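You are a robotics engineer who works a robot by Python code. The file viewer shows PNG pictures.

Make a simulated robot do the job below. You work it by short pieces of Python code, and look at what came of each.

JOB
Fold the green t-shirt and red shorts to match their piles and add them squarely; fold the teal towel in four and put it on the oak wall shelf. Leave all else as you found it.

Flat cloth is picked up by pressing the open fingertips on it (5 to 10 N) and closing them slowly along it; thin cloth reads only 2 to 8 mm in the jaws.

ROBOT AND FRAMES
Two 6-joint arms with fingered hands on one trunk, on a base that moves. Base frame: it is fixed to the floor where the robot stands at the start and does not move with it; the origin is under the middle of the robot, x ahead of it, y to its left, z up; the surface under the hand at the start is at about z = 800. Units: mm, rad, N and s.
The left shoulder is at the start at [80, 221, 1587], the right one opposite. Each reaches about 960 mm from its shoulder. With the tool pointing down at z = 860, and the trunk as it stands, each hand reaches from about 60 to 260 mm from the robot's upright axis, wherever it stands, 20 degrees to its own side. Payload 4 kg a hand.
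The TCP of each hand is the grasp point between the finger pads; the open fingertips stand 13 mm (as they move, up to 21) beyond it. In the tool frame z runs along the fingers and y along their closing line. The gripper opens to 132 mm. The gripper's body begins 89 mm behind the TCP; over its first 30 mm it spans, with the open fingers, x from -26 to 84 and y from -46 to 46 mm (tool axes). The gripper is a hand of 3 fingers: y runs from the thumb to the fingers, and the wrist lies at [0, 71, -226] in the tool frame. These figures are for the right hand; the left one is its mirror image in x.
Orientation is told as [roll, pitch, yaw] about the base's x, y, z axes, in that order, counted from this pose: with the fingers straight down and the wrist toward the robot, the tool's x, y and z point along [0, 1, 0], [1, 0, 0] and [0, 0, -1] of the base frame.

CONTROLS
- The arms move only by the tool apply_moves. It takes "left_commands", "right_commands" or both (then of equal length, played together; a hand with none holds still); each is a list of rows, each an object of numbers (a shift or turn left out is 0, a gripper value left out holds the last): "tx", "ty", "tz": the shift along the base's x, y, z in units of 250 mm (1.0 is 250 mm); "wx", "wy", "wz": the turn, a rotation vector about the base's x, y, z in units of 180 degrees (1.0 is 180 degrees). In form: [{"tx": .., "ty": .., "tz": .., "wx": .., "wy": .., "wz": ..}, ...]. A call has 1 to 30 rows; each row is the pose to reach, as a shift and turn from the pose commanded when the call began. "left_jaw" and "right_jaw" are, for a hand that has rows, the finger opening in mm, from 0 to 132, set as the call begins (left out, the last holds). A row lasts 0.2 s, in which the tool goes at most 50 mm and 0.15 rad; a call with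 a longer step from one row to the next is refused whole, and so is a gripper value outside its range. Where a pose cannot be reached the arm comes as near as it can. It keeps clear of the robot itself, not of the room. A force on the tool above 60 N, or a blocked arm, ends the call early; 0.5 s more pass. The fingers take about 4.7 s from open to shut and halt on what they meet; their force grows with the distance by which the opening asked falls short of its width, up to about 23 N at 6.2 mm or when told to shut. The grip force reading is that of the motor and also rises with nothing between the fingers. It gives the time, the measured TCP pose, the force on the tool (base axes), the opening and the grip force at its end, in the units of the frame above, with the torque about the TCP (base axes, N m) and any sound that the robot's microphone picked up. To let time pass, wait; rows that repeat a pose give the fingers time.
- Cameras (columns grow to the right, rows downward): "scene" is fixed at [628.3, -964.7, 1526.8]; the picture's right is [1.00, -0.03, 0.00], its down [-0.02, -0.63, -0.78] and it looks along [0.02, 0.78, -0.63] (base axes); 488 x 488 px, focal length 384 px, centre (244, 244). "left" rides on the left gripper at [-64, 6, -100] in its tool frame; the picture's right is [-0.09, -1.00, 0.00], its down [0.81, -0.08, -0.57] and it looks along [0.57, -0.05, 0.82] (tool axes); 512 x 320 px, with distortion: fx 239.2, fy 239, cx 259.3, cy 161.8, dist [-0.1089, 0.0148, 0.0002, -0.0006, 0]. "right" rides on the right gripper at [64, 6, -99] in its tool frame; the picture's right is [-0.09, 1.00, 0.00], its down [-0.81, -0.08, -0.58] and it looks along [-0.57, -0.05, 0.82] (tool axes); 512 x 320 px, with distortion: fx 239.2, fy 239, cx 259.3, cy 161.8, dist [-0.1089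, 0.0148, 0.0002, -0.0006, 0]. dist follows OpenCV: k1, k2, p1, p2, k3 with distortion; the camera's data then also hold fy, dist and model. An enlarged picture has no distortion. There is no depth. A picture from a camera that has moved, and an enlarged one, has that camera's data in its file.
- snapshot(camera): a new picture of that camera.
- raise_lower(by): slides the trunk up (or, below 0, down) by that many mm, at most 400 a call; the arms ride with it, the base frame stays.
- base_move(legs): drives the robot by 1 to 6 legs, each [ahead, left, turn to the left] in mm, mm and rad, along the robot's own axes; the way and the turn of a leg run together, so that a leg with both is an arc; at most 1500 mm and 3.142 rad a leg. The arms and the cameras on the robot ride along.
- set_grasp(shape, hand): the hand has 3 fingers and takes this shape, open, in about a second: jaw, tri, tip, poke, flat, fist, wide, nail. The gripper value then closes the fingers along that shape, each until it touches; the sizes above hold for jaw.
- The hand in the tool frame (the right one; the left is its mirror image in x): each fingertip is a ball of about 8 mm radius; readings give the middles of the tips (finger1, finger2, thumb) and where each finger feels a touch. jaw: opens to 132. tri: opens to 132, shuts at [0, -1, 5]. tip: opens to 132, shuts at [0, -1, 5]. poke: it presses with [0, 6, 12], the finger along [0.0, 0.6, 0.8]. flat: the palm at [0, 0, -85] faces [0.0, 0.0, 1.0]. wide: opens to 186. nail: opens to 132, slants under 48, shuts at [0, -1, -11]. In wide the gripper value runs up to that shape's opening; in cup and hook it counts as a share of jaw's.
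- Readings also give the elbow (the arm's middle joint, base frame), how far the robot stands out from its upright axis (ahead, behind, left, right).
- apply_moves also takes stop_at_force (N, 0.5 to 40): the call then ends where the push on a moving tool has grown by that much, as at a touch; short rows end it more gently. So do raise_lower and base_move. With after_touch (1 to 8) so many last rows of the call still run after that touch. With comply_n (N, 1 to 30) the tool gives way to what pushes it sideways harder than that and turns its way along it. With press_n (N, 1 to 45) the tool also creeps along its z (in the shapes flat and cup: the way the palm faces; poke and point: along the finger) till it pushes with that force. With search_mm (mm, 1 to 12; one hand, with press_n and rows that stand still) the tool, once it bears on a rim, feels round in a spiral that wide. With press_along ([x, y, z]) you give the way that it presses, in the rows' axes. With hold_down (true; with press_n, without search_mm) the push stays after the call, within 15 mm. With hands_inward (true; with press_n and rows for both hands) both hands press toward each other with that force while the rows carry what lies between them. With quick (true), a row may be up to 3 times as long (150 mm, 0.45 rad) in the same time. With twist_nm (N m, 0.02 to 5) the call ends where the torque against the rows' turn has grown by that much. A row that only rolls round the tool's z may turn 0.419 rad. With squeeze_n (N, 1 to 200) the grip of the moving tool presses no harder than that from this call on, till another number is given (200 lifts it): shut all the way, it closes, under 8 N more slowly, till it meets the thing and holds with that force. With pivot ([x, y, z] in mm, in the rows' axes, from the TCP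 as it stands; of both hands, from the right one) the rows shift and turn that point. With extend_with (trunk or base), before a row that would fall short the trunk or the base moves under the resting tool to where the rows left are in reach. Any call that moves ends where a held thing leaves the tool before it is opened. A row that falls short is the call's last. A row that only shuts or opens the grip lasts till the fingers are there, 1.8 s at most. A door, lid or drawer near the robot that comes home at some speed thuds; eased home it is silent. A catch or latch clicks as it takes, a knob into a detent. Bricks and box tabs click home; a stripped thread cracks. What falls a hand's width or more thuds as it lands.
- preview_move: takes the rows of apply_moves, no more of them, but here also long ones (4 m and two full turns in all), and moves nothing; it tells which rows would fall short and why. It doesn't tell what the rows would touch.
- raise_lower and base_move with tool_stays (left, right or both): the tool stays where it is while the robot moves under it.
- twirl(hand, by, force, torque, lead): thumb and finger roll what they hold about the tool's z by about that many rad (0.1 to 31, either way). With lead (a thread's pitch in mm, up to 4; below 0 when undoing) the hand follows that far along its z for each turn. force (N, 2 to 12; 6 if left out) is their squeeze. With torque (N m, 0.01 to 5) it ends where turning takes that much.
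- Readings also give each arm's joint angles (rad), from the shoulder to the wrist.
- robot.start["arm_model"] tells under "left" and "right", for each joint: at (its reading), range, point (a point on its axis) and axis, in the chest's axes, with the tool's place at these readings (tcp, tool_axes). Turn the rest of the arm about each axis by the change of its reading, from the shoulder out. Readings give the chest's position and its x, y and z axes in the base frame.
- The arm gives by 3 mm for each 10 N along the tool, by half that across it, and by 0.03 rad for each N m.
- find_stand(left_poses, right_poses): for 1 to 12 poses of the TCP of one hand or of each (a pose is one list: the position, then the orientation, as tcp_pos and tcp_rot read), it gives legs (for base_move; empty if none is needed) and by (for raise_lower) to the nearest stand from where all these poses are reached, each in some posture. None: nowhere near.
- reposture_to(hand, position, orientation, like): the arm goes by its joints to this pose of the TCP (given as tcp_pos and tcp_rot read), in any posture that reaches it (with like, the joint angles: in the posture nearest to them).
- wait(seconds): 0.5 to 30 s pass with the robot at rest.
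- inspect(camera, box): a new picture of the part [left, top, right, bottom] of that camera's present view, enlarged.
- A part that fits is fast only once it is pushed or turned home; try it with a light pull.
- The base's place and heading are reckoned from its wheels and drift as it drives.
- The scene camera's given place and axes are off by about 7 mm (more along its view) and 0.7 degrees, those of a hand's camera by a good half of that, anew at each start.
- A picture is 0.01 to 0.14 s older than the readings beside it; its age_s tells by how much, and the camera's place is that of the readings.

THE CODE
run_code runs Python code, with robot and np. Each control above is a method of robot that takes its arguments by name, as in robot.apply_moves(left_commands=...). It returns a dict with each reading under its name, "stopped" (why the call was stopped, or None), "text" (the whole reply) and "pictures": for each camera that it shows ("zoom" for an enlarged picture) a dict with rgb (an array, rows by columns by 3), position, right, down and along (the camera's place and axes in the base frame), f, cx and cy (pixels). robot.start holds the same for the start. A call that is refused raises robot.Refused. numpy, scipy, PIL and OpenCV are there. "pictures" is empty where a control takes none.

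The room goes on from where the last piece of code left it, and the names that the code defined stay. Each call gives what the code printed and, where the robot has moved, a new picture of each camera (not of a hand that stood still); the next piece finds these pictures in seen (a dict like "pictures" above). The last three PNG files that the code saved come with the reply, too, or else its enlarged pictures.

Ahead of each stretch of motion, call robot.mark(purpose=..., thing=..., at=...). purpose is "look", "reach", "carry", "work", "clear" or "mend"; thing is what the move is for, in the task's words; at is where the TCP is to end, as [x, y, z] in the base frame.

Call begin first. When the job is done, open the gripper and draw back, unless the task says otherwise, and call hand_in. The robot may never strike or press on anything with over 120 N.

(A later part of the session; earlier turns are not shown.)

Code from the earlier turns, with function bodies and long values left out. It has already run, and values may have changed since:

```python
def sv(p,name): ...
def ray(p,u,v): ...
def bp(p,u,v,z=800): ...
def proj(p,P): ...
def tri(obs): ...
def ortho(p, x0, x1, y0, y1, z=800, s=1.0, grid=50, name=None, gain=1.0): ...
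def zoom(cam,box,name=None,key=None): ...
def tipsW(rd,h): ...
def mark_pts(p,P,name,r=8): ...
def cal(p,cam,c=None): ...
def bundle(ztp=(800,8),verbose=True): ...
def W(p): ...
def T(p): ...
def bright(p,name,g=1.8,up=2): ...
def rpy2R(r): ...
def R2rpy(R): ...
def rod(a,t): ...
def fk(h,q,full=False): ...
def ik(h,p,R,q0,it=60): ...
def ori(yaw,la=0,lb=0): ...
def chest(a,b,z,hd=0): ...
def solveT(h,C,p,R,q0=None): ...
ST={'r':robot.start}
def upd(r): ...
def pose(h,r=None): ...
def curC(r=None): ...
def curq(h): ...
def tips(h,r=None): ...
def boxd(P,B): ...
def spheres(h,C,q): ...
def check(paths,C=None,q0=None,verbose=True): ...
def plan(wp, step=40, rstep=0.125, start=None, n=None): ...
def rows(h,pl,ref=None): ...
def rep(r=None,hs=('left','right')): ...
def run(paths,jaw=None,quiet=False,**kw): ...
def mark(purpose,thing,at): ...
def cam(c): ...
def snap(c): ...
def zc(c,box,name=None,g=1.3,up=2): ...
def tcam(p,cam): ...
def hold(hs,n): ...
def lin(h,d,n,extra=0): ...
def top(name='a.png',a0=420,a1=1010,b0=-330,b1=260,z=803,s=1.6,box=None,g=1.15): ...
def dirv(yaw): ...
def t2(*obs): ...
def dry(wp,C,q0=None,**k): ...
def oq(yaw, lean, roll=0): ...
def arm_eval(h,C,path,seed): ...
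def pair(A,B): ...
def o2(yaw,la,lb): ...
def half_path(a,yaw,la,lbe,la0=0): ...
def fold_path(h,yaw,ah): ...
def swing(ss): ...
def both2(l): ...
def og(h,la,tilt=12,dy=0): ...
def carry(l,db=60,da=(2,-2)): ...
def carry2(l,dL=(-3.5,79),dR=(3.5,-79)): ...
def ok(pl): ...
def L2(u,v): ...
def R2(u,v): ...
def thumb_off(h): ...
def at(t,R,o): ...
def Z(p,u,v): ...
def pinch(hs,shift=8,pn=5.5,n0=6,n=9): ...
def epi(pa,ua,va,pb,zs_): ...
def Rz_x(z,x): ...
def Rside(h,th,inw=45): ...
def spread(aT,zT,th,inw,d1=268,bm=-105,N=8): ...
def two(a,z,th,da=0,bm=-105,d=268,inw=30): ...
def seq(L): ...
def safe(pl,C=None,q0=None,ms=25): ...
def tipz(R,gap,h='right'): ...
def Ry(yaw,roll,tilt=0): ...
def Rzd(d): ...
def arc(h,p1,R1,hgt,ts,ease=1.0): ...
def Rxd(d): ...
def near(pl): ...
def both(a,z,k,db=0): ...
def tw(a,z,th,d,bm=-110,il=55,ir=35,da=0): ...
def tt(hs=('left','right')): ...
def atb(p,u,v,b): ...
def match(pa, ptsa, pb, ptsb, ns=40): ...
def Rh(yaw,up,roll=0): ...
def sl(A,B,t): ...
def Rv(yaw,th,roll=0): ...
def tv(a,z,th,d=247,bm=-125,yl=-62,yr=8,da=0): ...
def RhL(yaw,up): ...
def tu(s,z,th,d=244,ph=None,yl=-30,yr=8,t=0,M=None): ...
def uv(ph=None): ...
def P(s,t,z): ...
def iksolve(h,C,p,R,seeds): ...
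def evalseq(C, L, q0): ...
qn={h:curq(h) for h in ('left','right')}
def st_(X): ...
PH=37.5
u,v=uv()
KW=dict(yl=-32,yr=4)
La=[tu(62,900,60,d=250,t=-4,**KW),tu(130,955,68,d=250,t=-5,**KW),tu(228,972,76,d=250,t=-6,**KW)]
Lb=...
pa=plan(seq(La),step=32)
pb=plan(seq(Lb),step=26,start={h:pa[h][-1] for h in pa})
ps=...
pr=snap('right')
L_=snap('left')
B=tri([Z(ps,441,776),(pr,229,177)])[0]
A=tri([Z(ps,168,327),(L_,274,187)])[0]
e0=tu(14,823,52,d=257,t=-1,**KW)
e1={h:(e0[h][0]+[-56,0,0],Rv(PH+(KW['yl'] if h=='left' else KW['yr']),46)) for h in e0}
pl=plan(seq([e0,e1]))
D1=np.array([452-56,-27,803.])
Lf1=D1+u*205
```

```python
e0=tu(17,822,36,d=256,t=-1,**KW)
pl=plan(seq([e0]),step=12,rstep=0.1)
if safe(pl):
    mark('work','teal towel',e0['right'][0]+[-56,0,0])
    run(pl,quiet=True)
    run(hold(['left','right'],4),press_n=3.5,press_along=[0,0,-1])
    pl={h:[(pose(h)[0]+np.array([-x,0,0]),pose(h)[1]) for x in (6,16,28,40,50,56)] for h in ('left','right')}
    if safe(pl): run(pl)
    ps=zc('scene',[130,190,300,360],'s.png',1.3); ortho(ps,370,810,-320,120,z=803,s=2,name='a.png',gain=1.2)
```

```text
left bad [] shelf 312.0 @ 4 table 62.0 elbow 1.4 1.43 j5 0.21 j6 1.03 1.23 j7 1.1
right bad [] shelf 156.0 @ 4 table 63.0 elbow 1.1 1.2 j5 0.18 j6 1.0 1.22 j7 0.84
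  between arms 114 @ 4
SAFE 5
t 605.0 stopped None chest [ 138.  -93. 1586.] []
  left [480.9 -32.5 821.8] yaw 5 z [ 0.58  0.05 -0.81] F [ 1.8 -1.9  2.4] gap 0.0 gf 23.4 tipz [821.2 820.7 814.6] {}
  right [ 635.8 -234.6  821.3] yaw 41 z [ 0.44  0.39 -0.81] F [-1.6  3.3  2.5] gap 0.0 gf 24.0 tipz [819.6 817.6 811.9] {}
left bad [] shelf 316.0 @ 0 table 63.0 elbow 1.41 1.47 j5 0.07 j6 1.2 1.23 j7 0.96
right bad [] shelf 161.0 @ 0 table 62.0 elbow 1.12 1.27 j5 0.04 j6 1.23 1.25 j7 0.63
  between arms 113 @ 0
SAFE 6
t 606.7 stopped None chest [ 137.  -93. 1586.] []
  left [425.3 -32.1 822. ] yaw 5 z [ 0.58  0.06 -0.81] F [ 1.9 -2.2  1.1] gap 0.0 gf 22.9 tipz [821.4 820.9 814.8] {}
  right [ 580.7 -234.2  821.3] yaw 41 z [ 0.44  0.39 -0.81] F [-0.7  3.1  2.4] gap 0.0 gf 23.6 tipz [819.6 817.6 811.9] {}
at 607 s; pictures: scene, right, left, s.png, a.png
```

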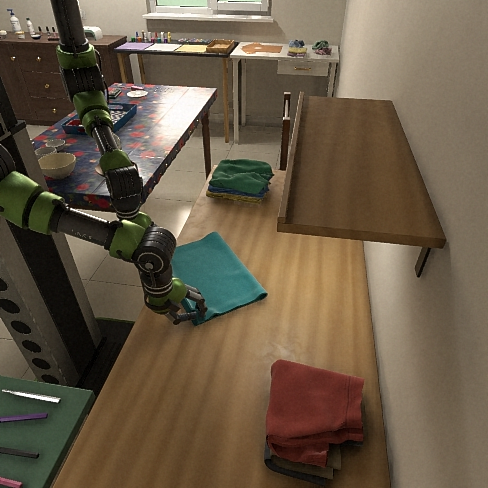

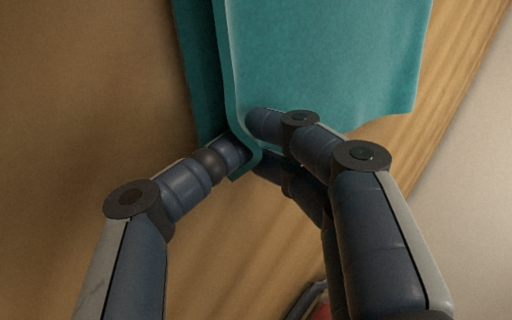

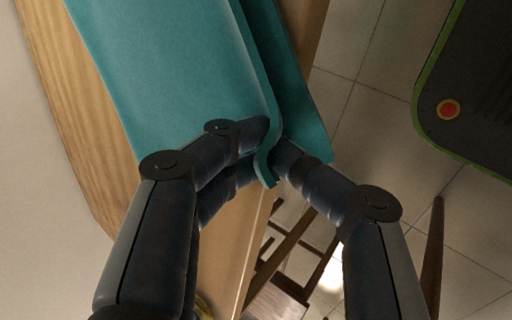

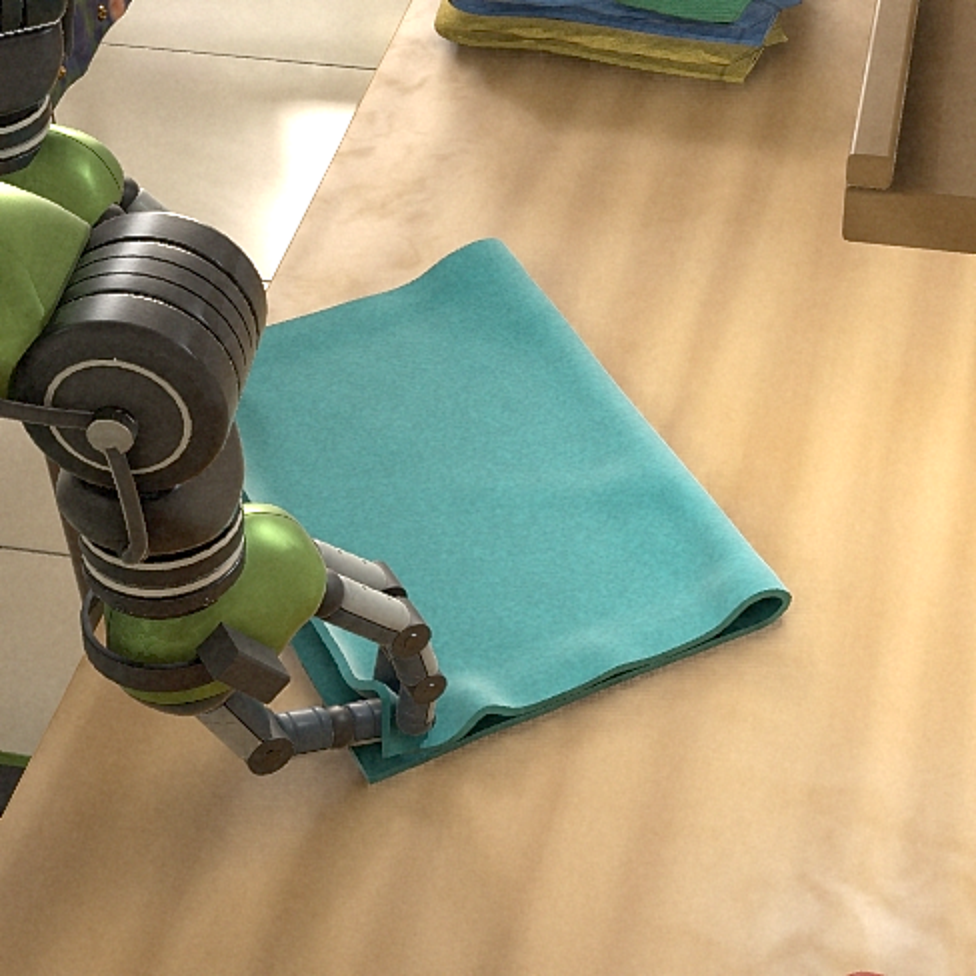

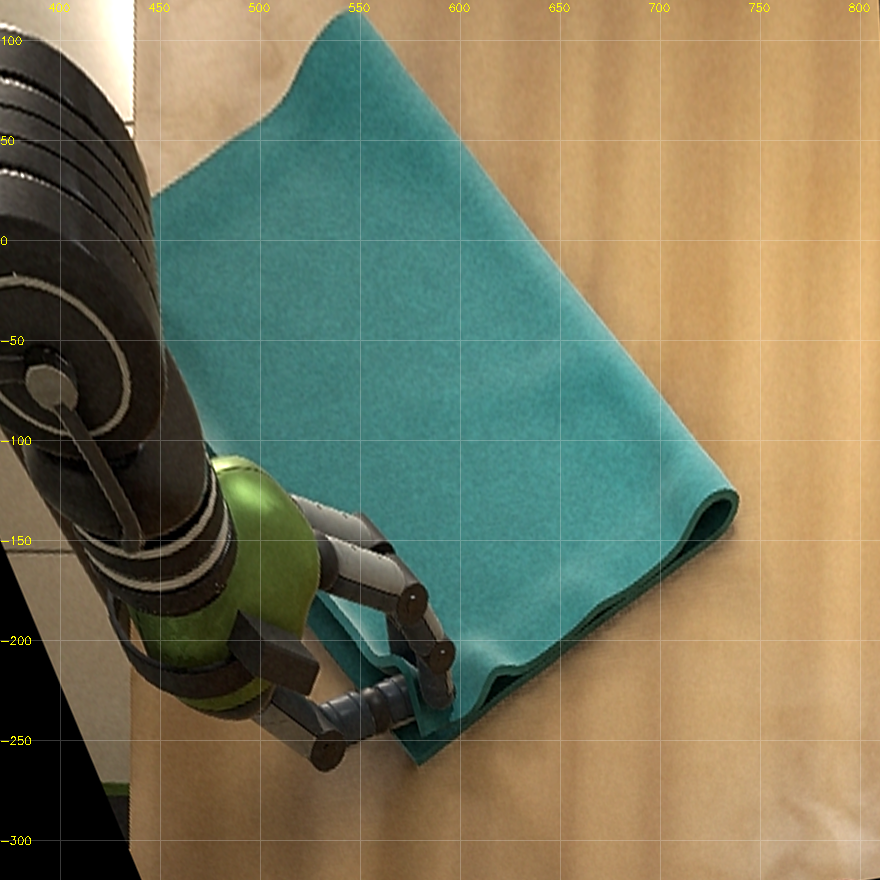

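```python
st={h:pose(h) for h in ('left','right')}
RLr=Rv(5,52); RRr=Rv(41,52)
r1={'left':(st['left'][0]+[-3,0,9],RLr),'right':(st['right'][0]+[-3,-2,12],RRr)}
pa=plan(seq([r1]),n=4); pa={h:pa[h]+[pa[h][-1]]*2 for h in pa}
D1=np.array([396,-27,803.]); Lf1=np.array([553,97,803.])
preL=(Lf1-20*u+50*v+[0,0,42],Rv(-58,50)); preR=(np.array([378,-38,830.]),Rv(12,48))
pb=plan({'left':[(r1['left'][0]+[-42,-2,2],RLr),([400,25,880],Rv(-18,52)),([450,105,880],Rv(-42,50)),preL],
         'right':[(r1['right'][0]+[-34,-29,2],RRr),([495,-245,870],Rv(36,52)),([415,-160,870],Rv(25,50)),preR]},step=28,start={h:pa[h][-1] for h in pa})
pl={h:pa[h]+pb[h] for h in pa}
print(near(pl))
if safe(pl):
    mark('clear','teal towel',r1['right'][0]+[-34,-29,2])
    run(pa,jaw={'left':24,'right':24},quiet=True)
    mark('reach','teal towel',preR[0])
    run(pb,jaw={'left':36,'right':40})
    ps=zc('scene',[130,190,300,360],'s.png',1.3)
```

```text
(88, 'camtop', 'camtop', 0)
left bad [] shelf 281.0 @ 21 table 50.0 elbow 1.41 1.76 j5 0.24 j6 0.89 1.18 j7 1.58
right bad [] shelf 213.0 @ 0 table 52.0 elbow 1.28 1.7 j5 0.2 j6 0.94 1.19 j7 1.25
  between arms 116 @ 0
["left hand would fall short: row 15, 16, 17, 18, 19, 20, 21, 22 (row 15: the arm would meet the robot's body; short by 4.0 mm and 0.017 rad; another posture of the arm reaches the last pose; with extend_with the robot looks for a place from which the rows are in reach)"]
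NOT SAFE 22
at 607 s; pictures: scene
```

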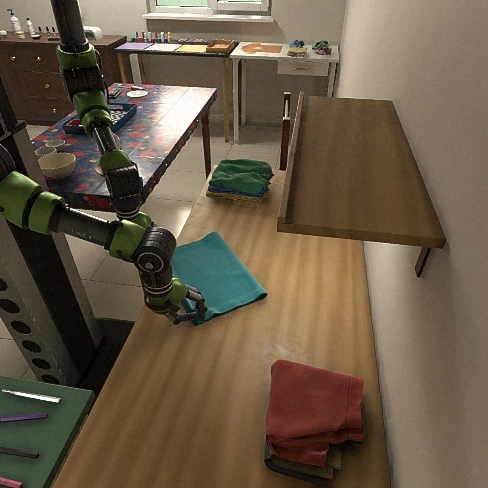

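```python
for wl in [[([425,25,862],Rv(-10,48)),([480,100,860],Rv(-38,48))],[([440,20,862],Rv(-8,45)),([495,95,860],Rv(-35,45))]]:
    pb=plan({'left':[(r1['left'][0]+[-36,2,2],RLr)]+wl+[preL],
         'right':[(r1['right'][0]+[-34,-29,2],RRr),([495,-245,870],Rv(36,52)),([415,-160,862],Rv(25,50)),preR]},step=28,start={h:pa[h][-1] for h in pa})
    pl={h:pa[h]+pb[h] for h in pa}
    print(near(pl)); g=safe(pl)
    if g: break
if g:
    mark('clear','teal towel',r1['right'][0]+[-34,-29,2])
    run(pa,jaw={'left':24,'right':24},quiet=True)
    mark('reach','teal towel',preR[0])
    run(pb,jaw={'left':36,'right':40})
    ps=zc('scene',[130,190,300,360],'s.png',1.3)
```

```text
(88, 'camtop', 'camtop', 0)
left bad [] shelf 281.0 @ 20 table 50.0 elbow 1.41 1.68 j5 0.24 j6 0.98 1.16 j7 1.54
right bad [] shelf 213.0 @ 0 table 52.0 elbow 1.28 1.68 j5 0.2 j6 0.92 1.19 j7 1.25
  between arms 116 @ 0
SAFE 21
t 611.7 stopped None chest [ 137.  -93. 1586.] []
  left [506.3 125.  844.9] yaw -58 z [ 0.41 -0.65 -0.64] F [-0.  -0.4  1.1] gap 36.4 gf 0.0 tipz [860.9 861.6 821.6] {}
  right [377.8 -37.7 830.2] yaw 12 z [ 0.73  0.15 -0.66] F [ 1.6 -0.4  0. ] gap 40.0 gf 0.1 tipz [847.5 848.2 805.3] {}
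at 612 s; pictures: scene, right, left, s.png
```

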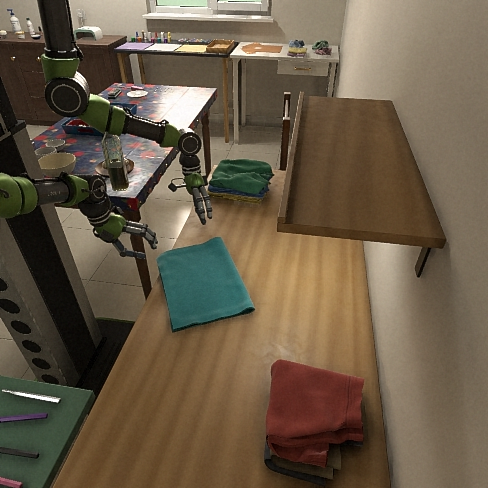

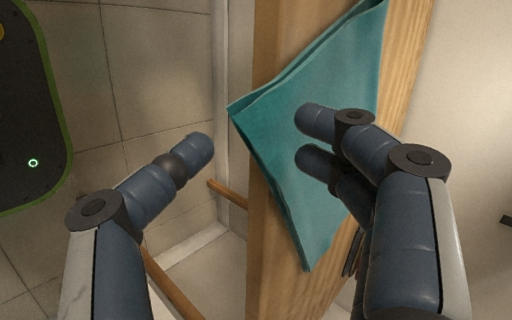

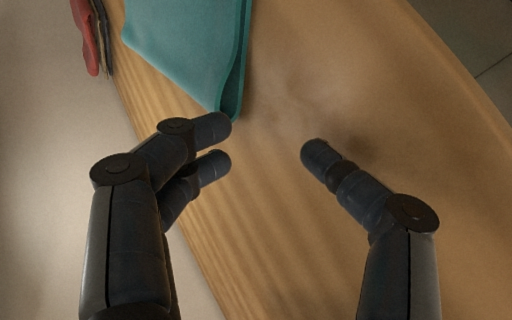

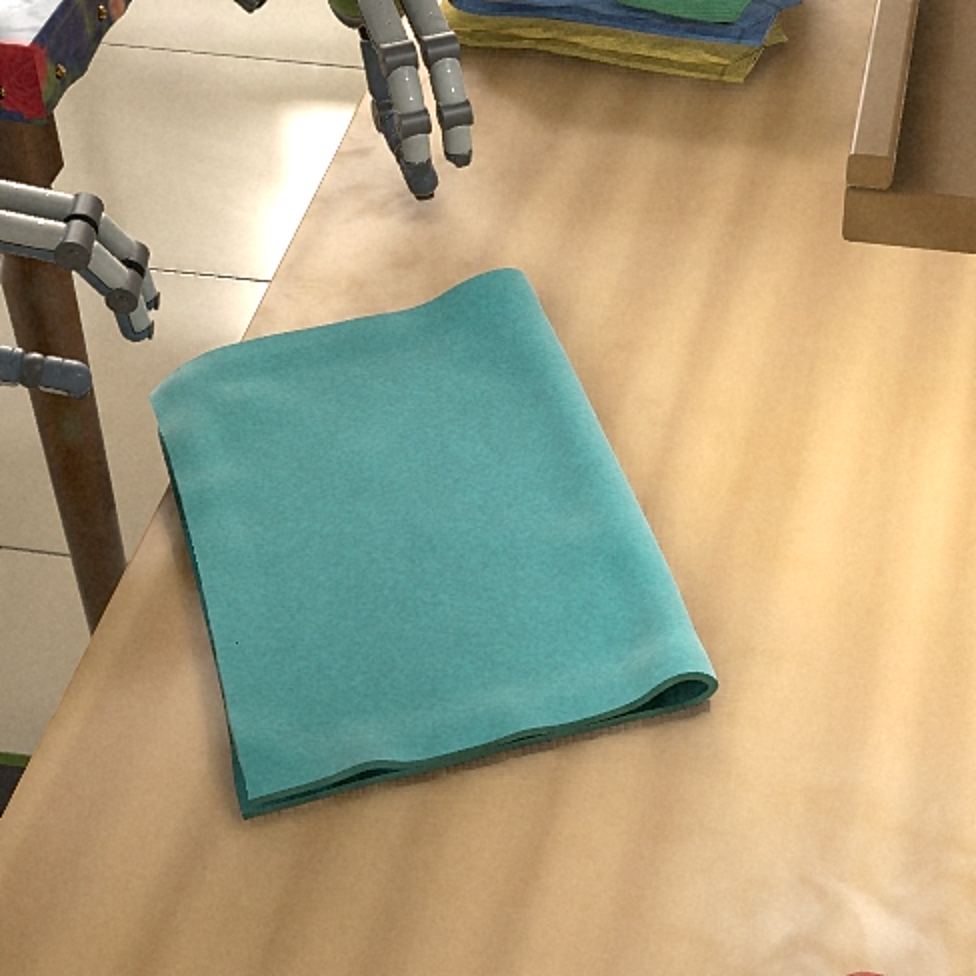

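```python
ortho(ps,370,810,-320,120,z=806,s=2,name='a.png',gain=1.2)
pr=zc('right',[180,20,380,180],'r.png',1.4); pl_=zc('left',[130,10,330,170],'l.png',1.6)
```

```text
at 612 s; pictures: a.png, r.png, l.png
```

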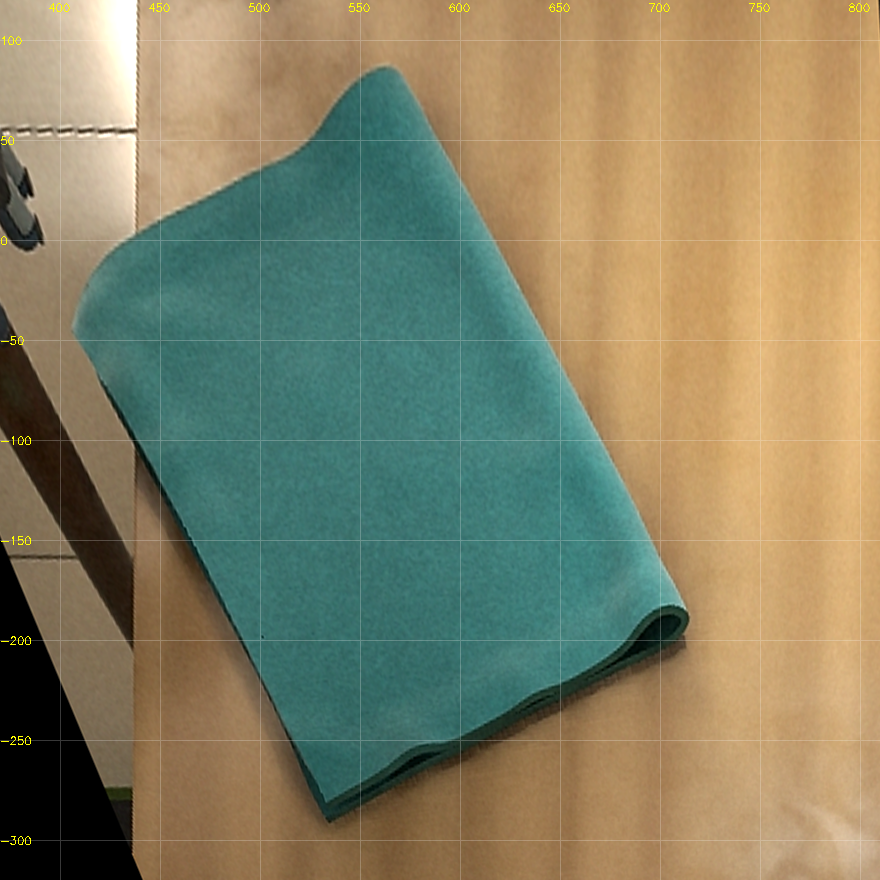

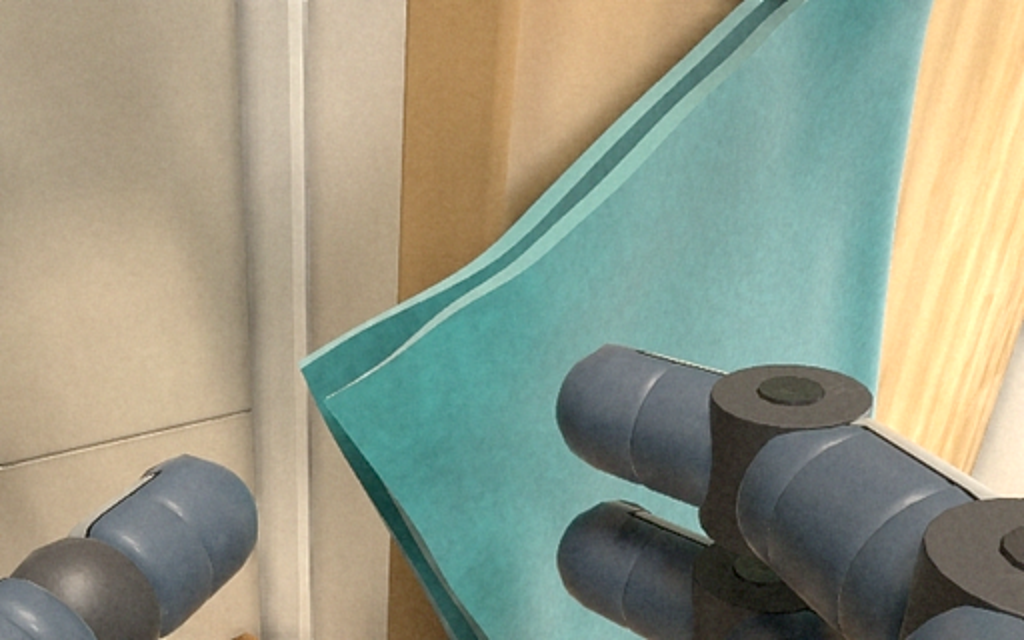

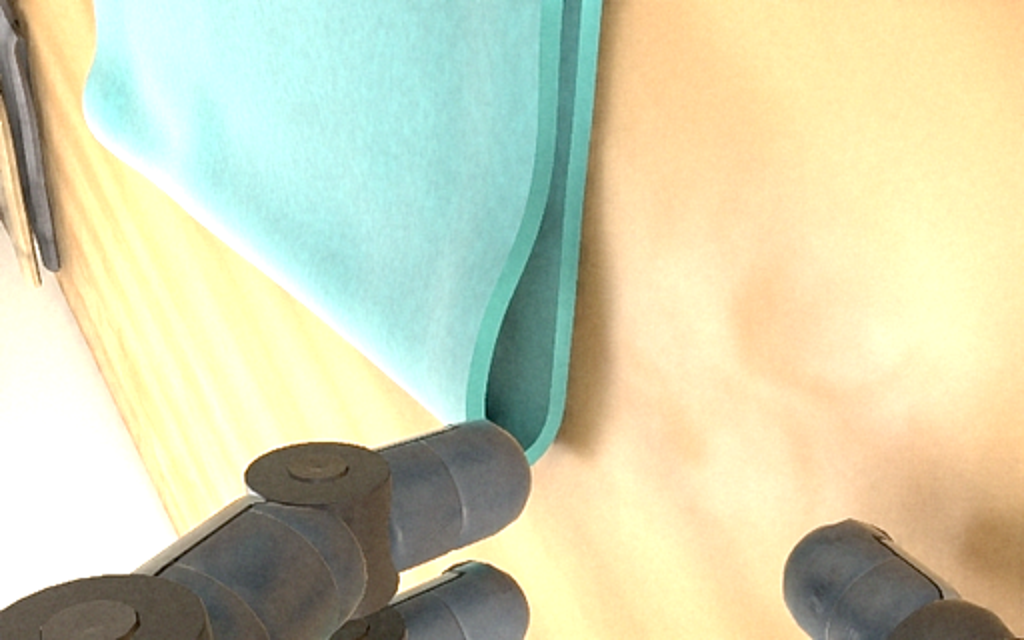

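```python
print('top tip',tri([Z(ps,150,398),Z(pr,328,398)]))
print('side');match(pr,[(400,350),(450,310),(520,265),(600,200),(700,90)],ps,[(150,398),(170,375),(210,350),(300,328),(400,312)])
print('front');match(pr,[(380,490),(440,580)],ps,[(150,398),(160,430),(175,480),(195,560)])
for x,y in [(505,100),(503,200)]: print('table edge',bp(pr,x/2,y/2,800).round())
for x,y in [(600,10),(585,220),(567,400),(555,440)]: print('bottom edge',bp(pl_,x/2,y/2,800.5).round())
E0=bp(pl_,600/2,5,800.5);E1=bp(pl_,567/2,200,800.5);ue=(E1-E0)/np.linalg.norm(E1-E0);ve=np.array([-ue[1],ue[0],0]);print(np.degrees(np.arctan2(ue[1],ue[0])))
def onplane(p,x,y,X0,n):
    o,d=ray(p,x/2,y/2);return o+d*((X0-o)@n)/(d@n)
for x,y in [(468,400),(480,340),(515,245),(535,150),(488,400),(548,400),(530,462),(500,460)]: print((x,y),onplane(pl_,x,y,E1,ve).round())
```

```text
top tip (array([398.3, -31. , 790.6]), [1.0, 1.0])
side
(400, 350) [([166.0, 379.0], [406.0, -23.0, 798.0], np.float64(0.0)), ([166.0, 379.0], [406.0, -23.0, 798.0], np.float64(0.0))]
(450, 310) [([170.0, 375.0], [410.0, -19.0, 802.0], np.float64(3.9)), ([183.0, 367.0], [414.0, -17.0, 803.0], np.float64(0.1))]
(520, 265) [([208.0, 351.0], [425.0, -9.0, 808.0], np.float64(0.1)), ([208.0, 351.0], [425.0, -9.0, 808.0], np.float64(0.1))]
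(600, 200) [([249.0, 340.0], [444.0, 0.0, 810.0], np.float64(0.2)), ([249.0, 340.0], [444.0, 0.0, 810.0], np.float64(0.2))]
(700, 90) [([300.0, 328.0], [468.0, 17.0, 812.0], np.float64(3.3)), ([323.0, 324.0], [478.0, 20.0, 809.0], np.float64(0.0))]
front
(380, 490) [([151.0, 400.0], [404.0, -45.0, 800.0], np.float64(2.8)), ([161.0, 433.0], [412.0, -53.0, 789.0], np.float64(0.0))]
(440, 580) [([153.0, 406.0], [411.0, -61.0, 810.0], np.float64(3.8)), ([167.0, 452.0], [424.0, -74.0, 796.0], np.float64(0.0))]
table edge [428.  15. 800.]
table edge [430.  -0. 800.]
bottom edge [493.  27. 800.]
bottom edge [523.  45. 800.]
bottom edge [558.  63. 800.]
bottom edge [570.  66. 800.]
28.966346397954865
(468, 400) [553.  61. 826.]
(480, 340) [543.  55. 824.]
(515, 245) [527.  46. 816.]
(535, 150) [513.  38. 813.]
(488, 400) [554.  61. 822.]
(548, 400) [557.  62. 806.]
(530, 462) [570.  70. 810.]
(500, 460) [567.  68. 818.]
at 612 s; pictures: none, as the robot has not moved
```

```python
def viaThumb(Tpos,R,gap): return (np.array(Tpos,float)-R@np.array([0,-gap/2-8.5,4.3]),R)
Rr=Rv(4,58); Rl=Rv(-61,56)
nl=np.array([0.484,-0.875,0]); mouth=np.array([553,60,814.])
wr=[viaThumb([372,-38,776],Rv(8,54),40),viaThumb([398,-36,768],Rr,40),viaThumb([412,-36,776],Rr,40),viaThumb([412,-36,799],Rr,40)]
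s0=pose('left'); eL=viaThumb(mouth-14*nl,Rl,36)
wl=[(s0[0]+(eL[0]-s0[0])*t,sl(s0[1],Rl,t)) for t in (0.3,0.6,0.8,1)]
pl=plan({'left':wl,'right':wr},step=12)
print(near(pl))
if safe(pl):
    mark('reach','teal towel',wr[-1][0])
    run(pl)
    pr=zc('right',[150,60,370,220],'r.png',1.4); pl_=zc('left',[180,40,400,200],'l.png',1.6)
    ps=zc('scene',[130,210,240,320],'s.png',1.3)
```

```text
(72, 'camtop', 'camtop', 8)
left bad [] shelf 253.0 @ 9 table 51.0 elbow 1.25 1.4 j5 0.31 j6 1.05 1.15 j7 1.5
right bad [] shelf 453.0 @ 9 table 4.0 elbow 0.98 1.29 j5 0.39 j6 0.89 1.05 j7 1.59
  between arms 90 @ 9
SAFE 10
t 614.1 stopped None chest [ 138.  -92. 1586.] []
  left [551.8  62.7 838.3] yaw -61 z [ 0.4  -0.72 -0.56] F [-0.3 -1.   1.6] gap 36.4 gf 0.2 tipz [856.4 857.  813.7] {}
  right [423.3 -34.7 825. ] yaw 4 z [ 0.84  0.06 -0.54] F [ 2.  -0.2  0. ] gap 40.0 gf 0.1 tipz [845.6 846.2 797.8] {}
at 614 s; pictures: scene, right, left, r.png, l.png, s.png
```

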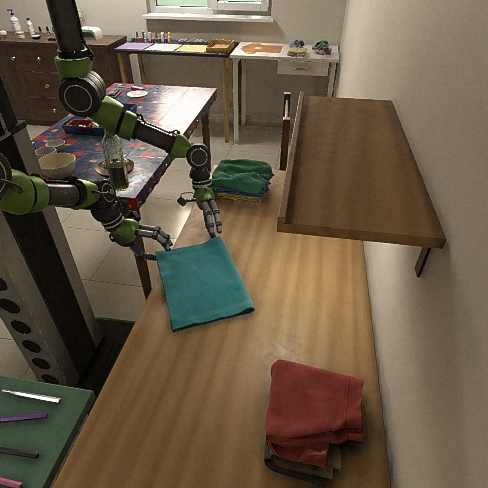

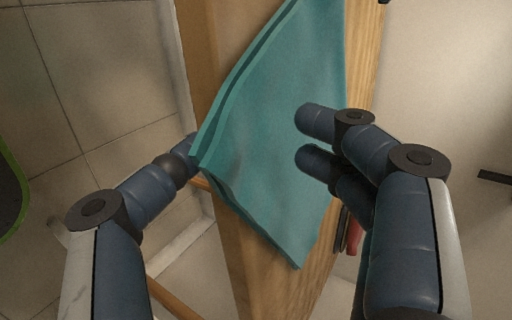

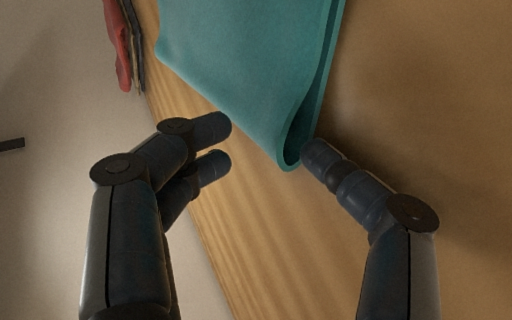

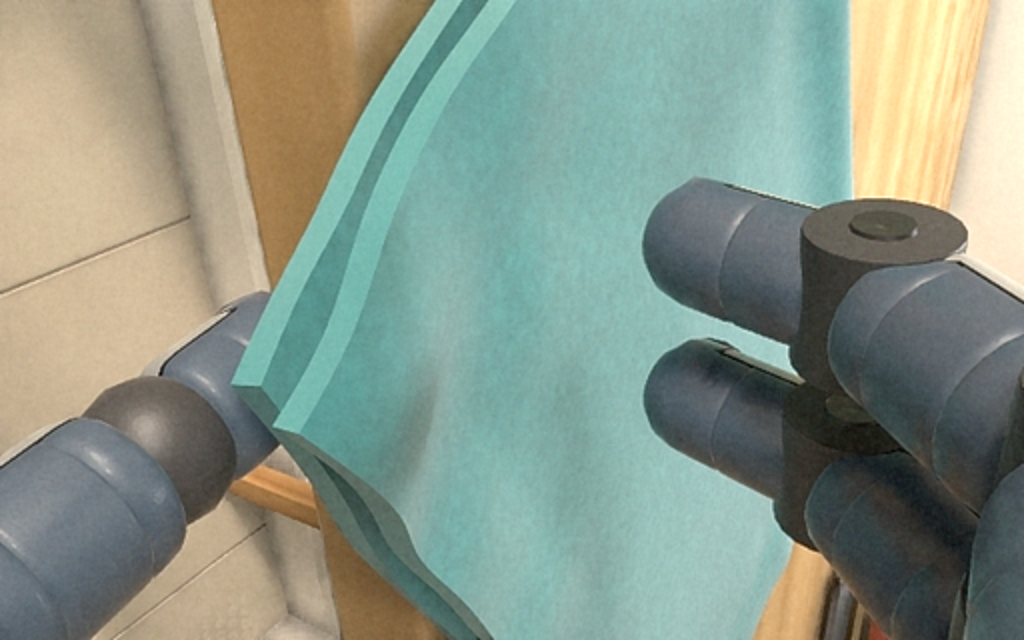

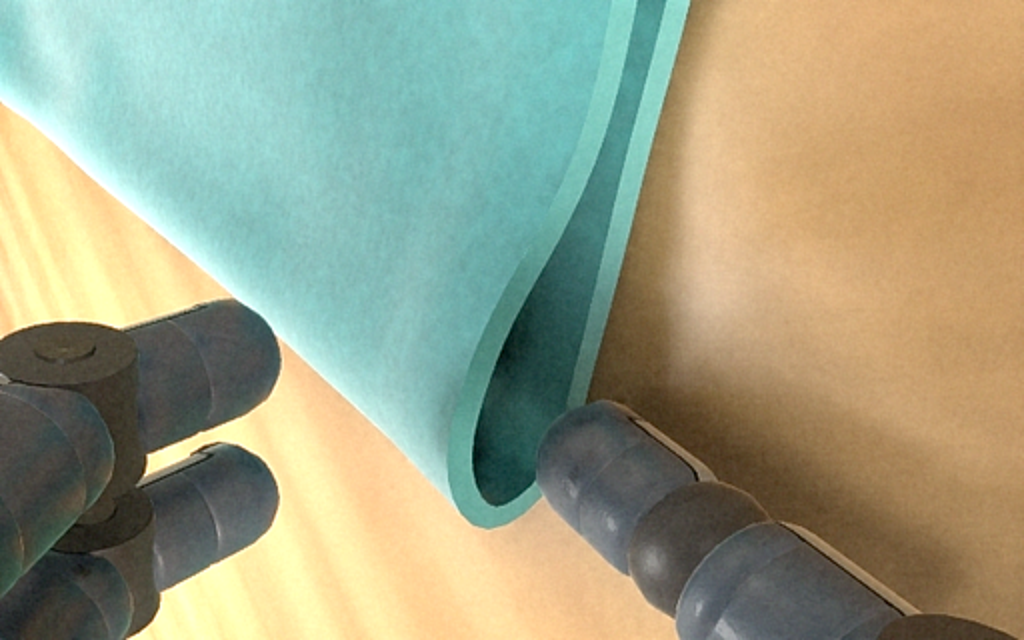

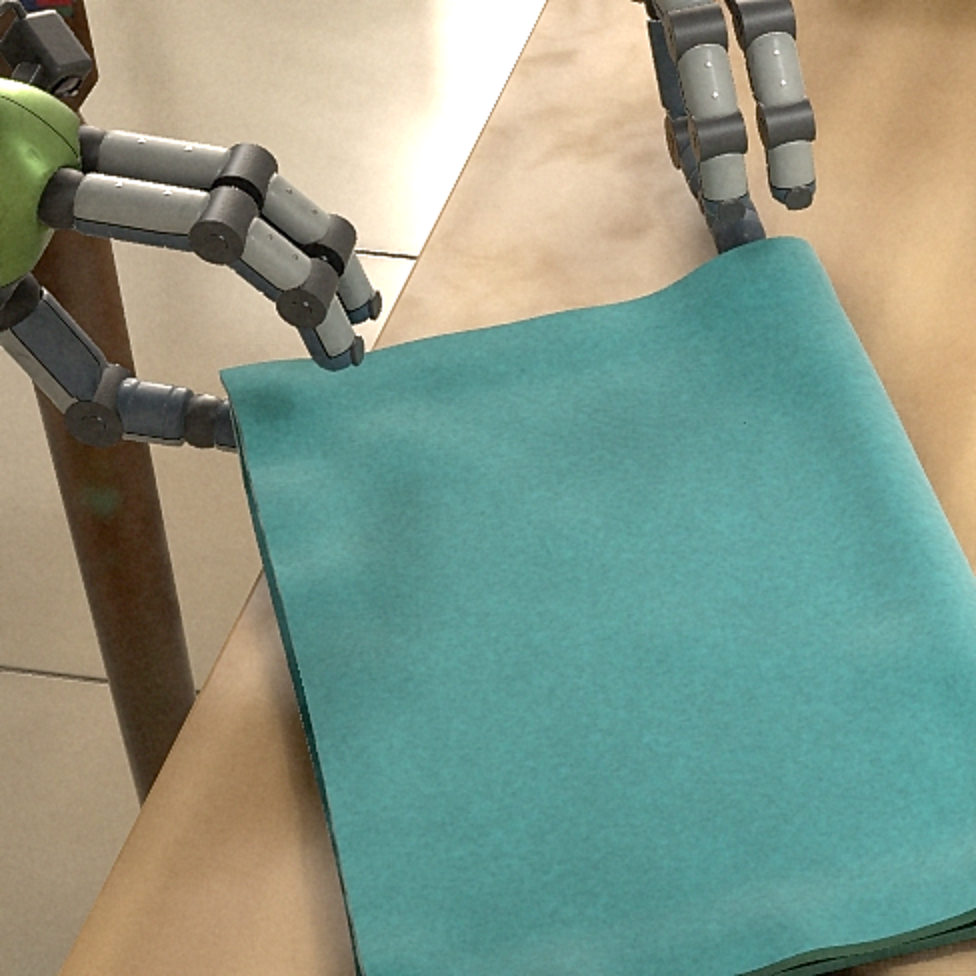

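```python
p,R=pose('right')
pl={'right':[(p+(-R[:,1]*15+np.array([0,0,3.]))*min(1,(i+1)/6),R) for i in range(9)]}
run(pl,jaw={'right':0}); tt()
pr=zc('right',[150,60,370,220],'r.png',1.4); pl_=zc('left',[180,40,400,200],'l.png',1.6)
E0=bp(pl_,690/2,2,800.5);E1=bp(pl_,592/2,380/2,800.5);ue=(E1-E0)/np.linalg.norm(E1-E0);ve=np.array([-ue[1],ue[0],0]);print(E0.round(),E1.round(),np.degrees(np.arctan2(ue[1],ue[0])))
for x,y in [(450,440),(475,420),(572,390),(495,505),(490,528),(520,400)]: print((x,y),onplane(pl_,x,y,E1,ve).round())
print(tips('left'))
```

```text
t 616.5 stopped None chest [ 138.  -92. 1586.] []
  right [415.7 -35.1 815.5] yaw 4 z [ 0.84  0.06 -0.54] F [ 2.5 -0.  -0.2] gap 0.0 gf 23.0 tipz [818.6 818.5 804. ] {}
left tips tool [[-11.9, 25.4, 5.3], [12.2, 25.5, 4.3], [-0.2, -26.6, 4.6]]
right tips tool [[11.6, 7.7, 6.3], [-11.3, 7.4, 6.0], [-0.3, -10.1, 5.5]]
[505.  33. 800.] [551.  58. 800.] 28.15884897485519
(450, 440) [554.  59. 828.]
(475, 420) [552.  58. 824.]
(572, 390) [552.  58. 805.]
(495, 505) [568.  67. 816.]
(490, 528) [572.  69. 816.]
(520, 400) [551.  58. 816.]
[[550.25282721  40.7123496  856.38668213]
 [570.97306278  53.04438788 857.02907591]
 [546.14177897  72.3443203  813.67956666]]
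at 617 s; pictures: scene, right, r.png, l.png
```

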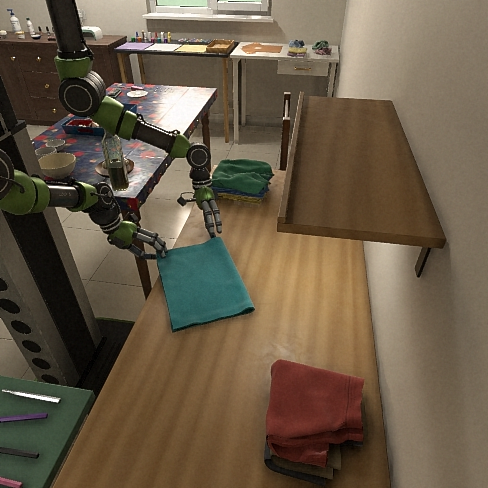

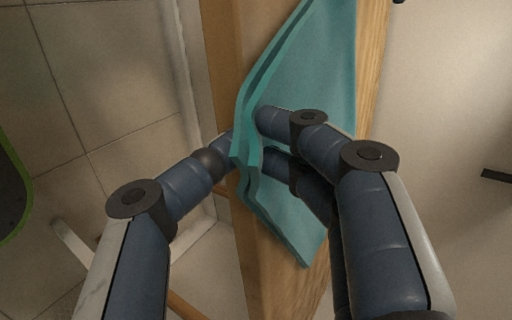

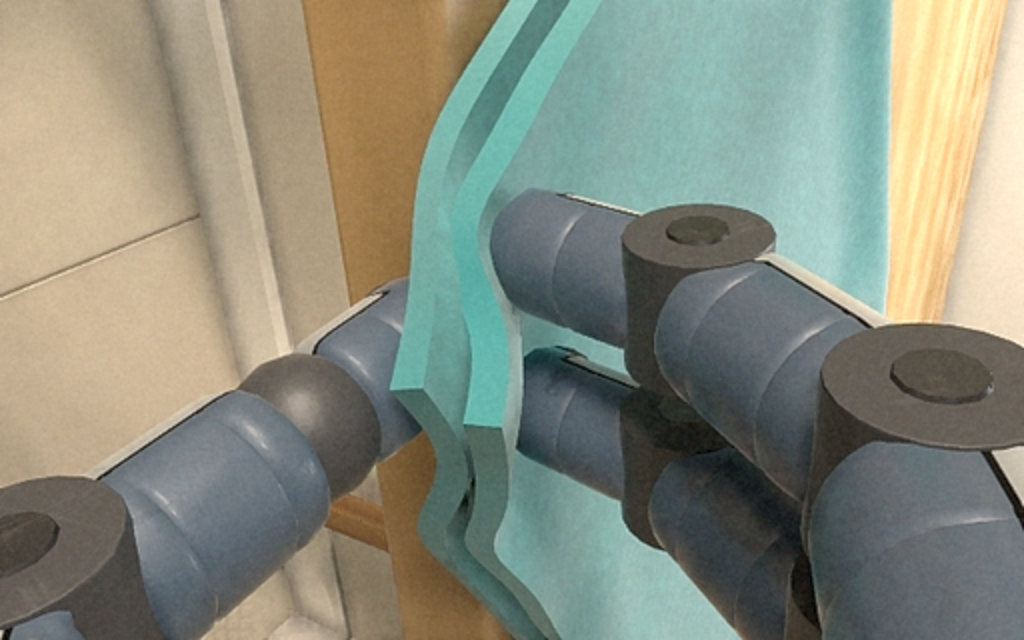

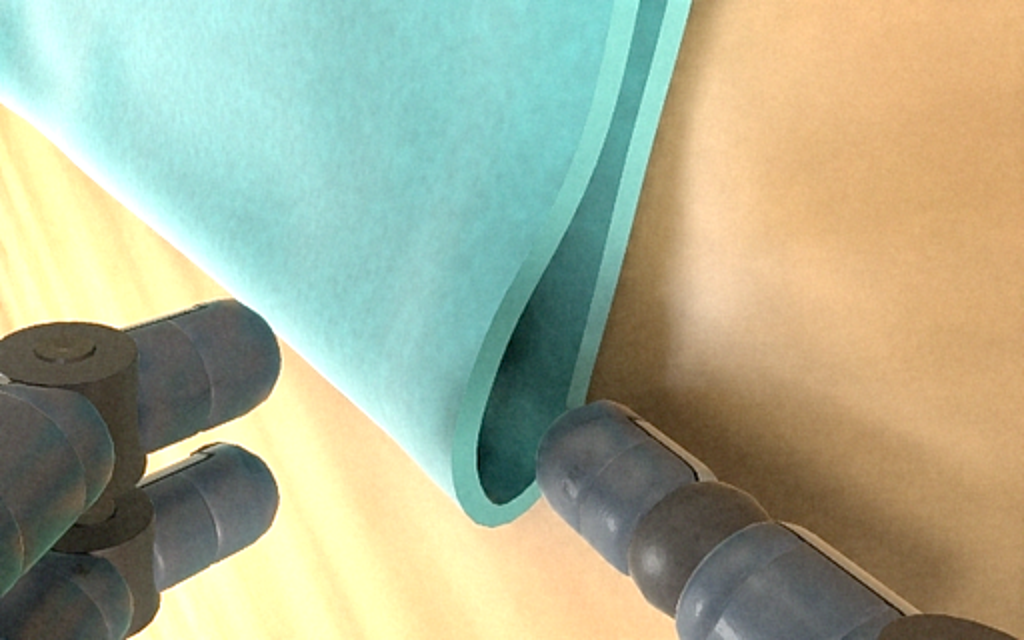

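```python
eL=viaThumb(np.array([553.8,59.6,814.7])+15*nl,Rl,36)
pl=plan({'left':[eL]},step=8)
if safe(pl):
    mark('reach','teal towel',eL[0])
    run(pl); pl_=zc('left',[180,40,400,200],'l.png',1.6)
```

```text
left bad [] shelf 239.0 @ 4 table 51.0 elbow 1.23 1.25 j5 0.31 j6 1.03 1.05 j7 1.42
  between arms 99 @ 0
SAFE 5
t 617.9 stopped None chest [ 138.  -92. 1586.] []
  left [567.3  36.5 838.9] yaw -61 z [ 0.4  -0.72 -0.56] F [ 0.4 -0.2  2.2] gap 36.4 gf 0.0 tipz [857.  857.6 814.3] {}
at 618 s; pictures: scene, left, l.png
```

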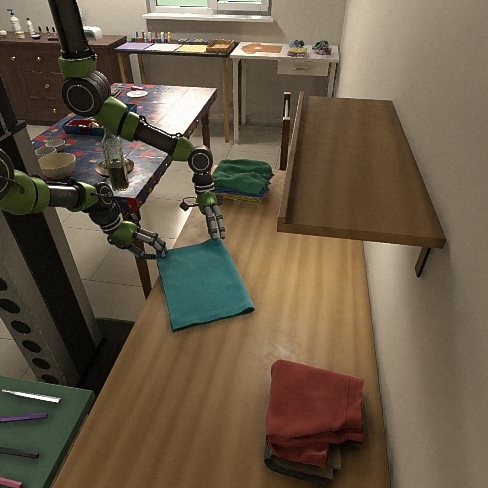

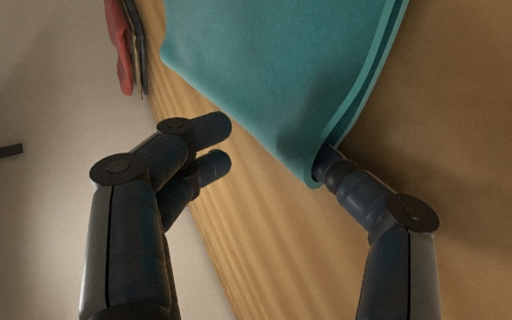

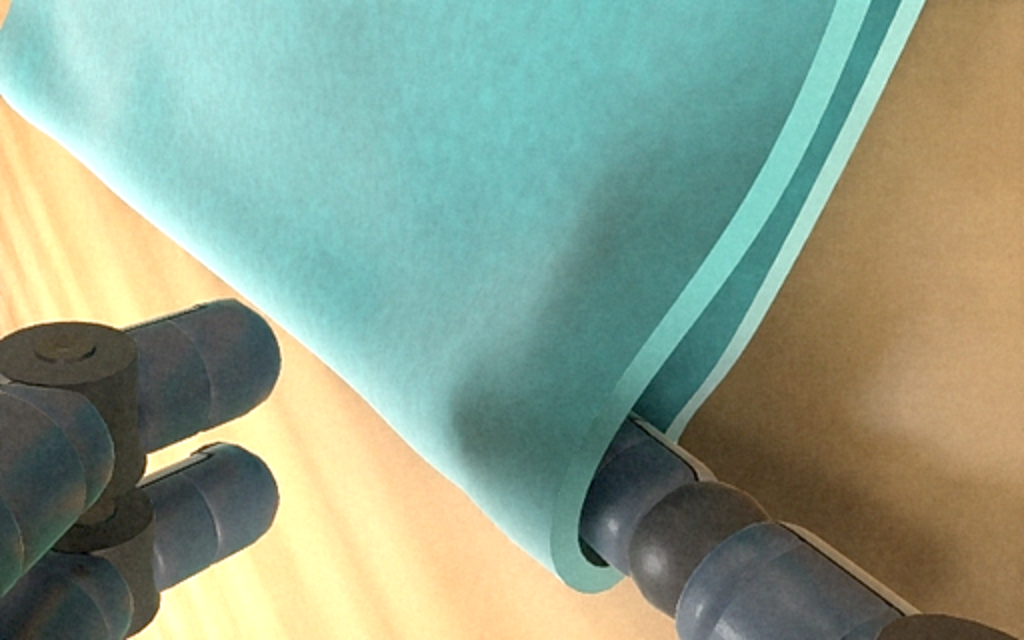

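```python
p,R=pose('left')
pl={'left':[(p+(-R[:,1]*14+np.array([0,0,1.5]))*min(1,(i+1)/6),R) for i in range(9)]}
run(pl,jaw={'left':0}); tt(); rep()
pl_=zc('left',[150,40,400,220],'l.png',1.6)
ps=zc('scene',[130,210,240,320],'s.png',1.3)
print(np.linalg.norm(pose('left')[0]-pose('right')[0]))
```

```text
t 620.2 stopped None chest [ 138.  -92. 1586.] []
  left [562.9  43.3 828.9] yaw -61 z [ 0.4  -0.73 -0.56] F [ 0.3 -1.1  1.5] gap 0.0 gf 23.4 tipz [830.7 829.3 817.7] {}
left tips tool [[-11.9, 6.4, 6.2], [12.9, 4.5, 6.0], [0.3, -9.8, 5.5]]
right tips tool [[11.6, 7.7, 6.3], [-11.3, 7.4, 6.0], [-0.3, -10.1, 5.5]]
t 620.2 stopped None chest [ 138.  -92. 1586.] []
  left [562.9  43.3 828.9] yaw -61 z [ 0.4  -0.73 -0.56] F [ 0.3 -1.1  1.5] gap 0.0 gf 23.4 tipz [830.7 829.3 817.7] {}
  right [415.7 -35.2 815.4] yaw 4 z [ 0.84  0.06 -0.54] F [ 2.4  0.1 -0.3] gap 0.0 gf 22.8 tipz [818.5 818.4 803.9] {}
167.44222884326393
at 620 s; pictures: scene, left, l.png, s.png
```

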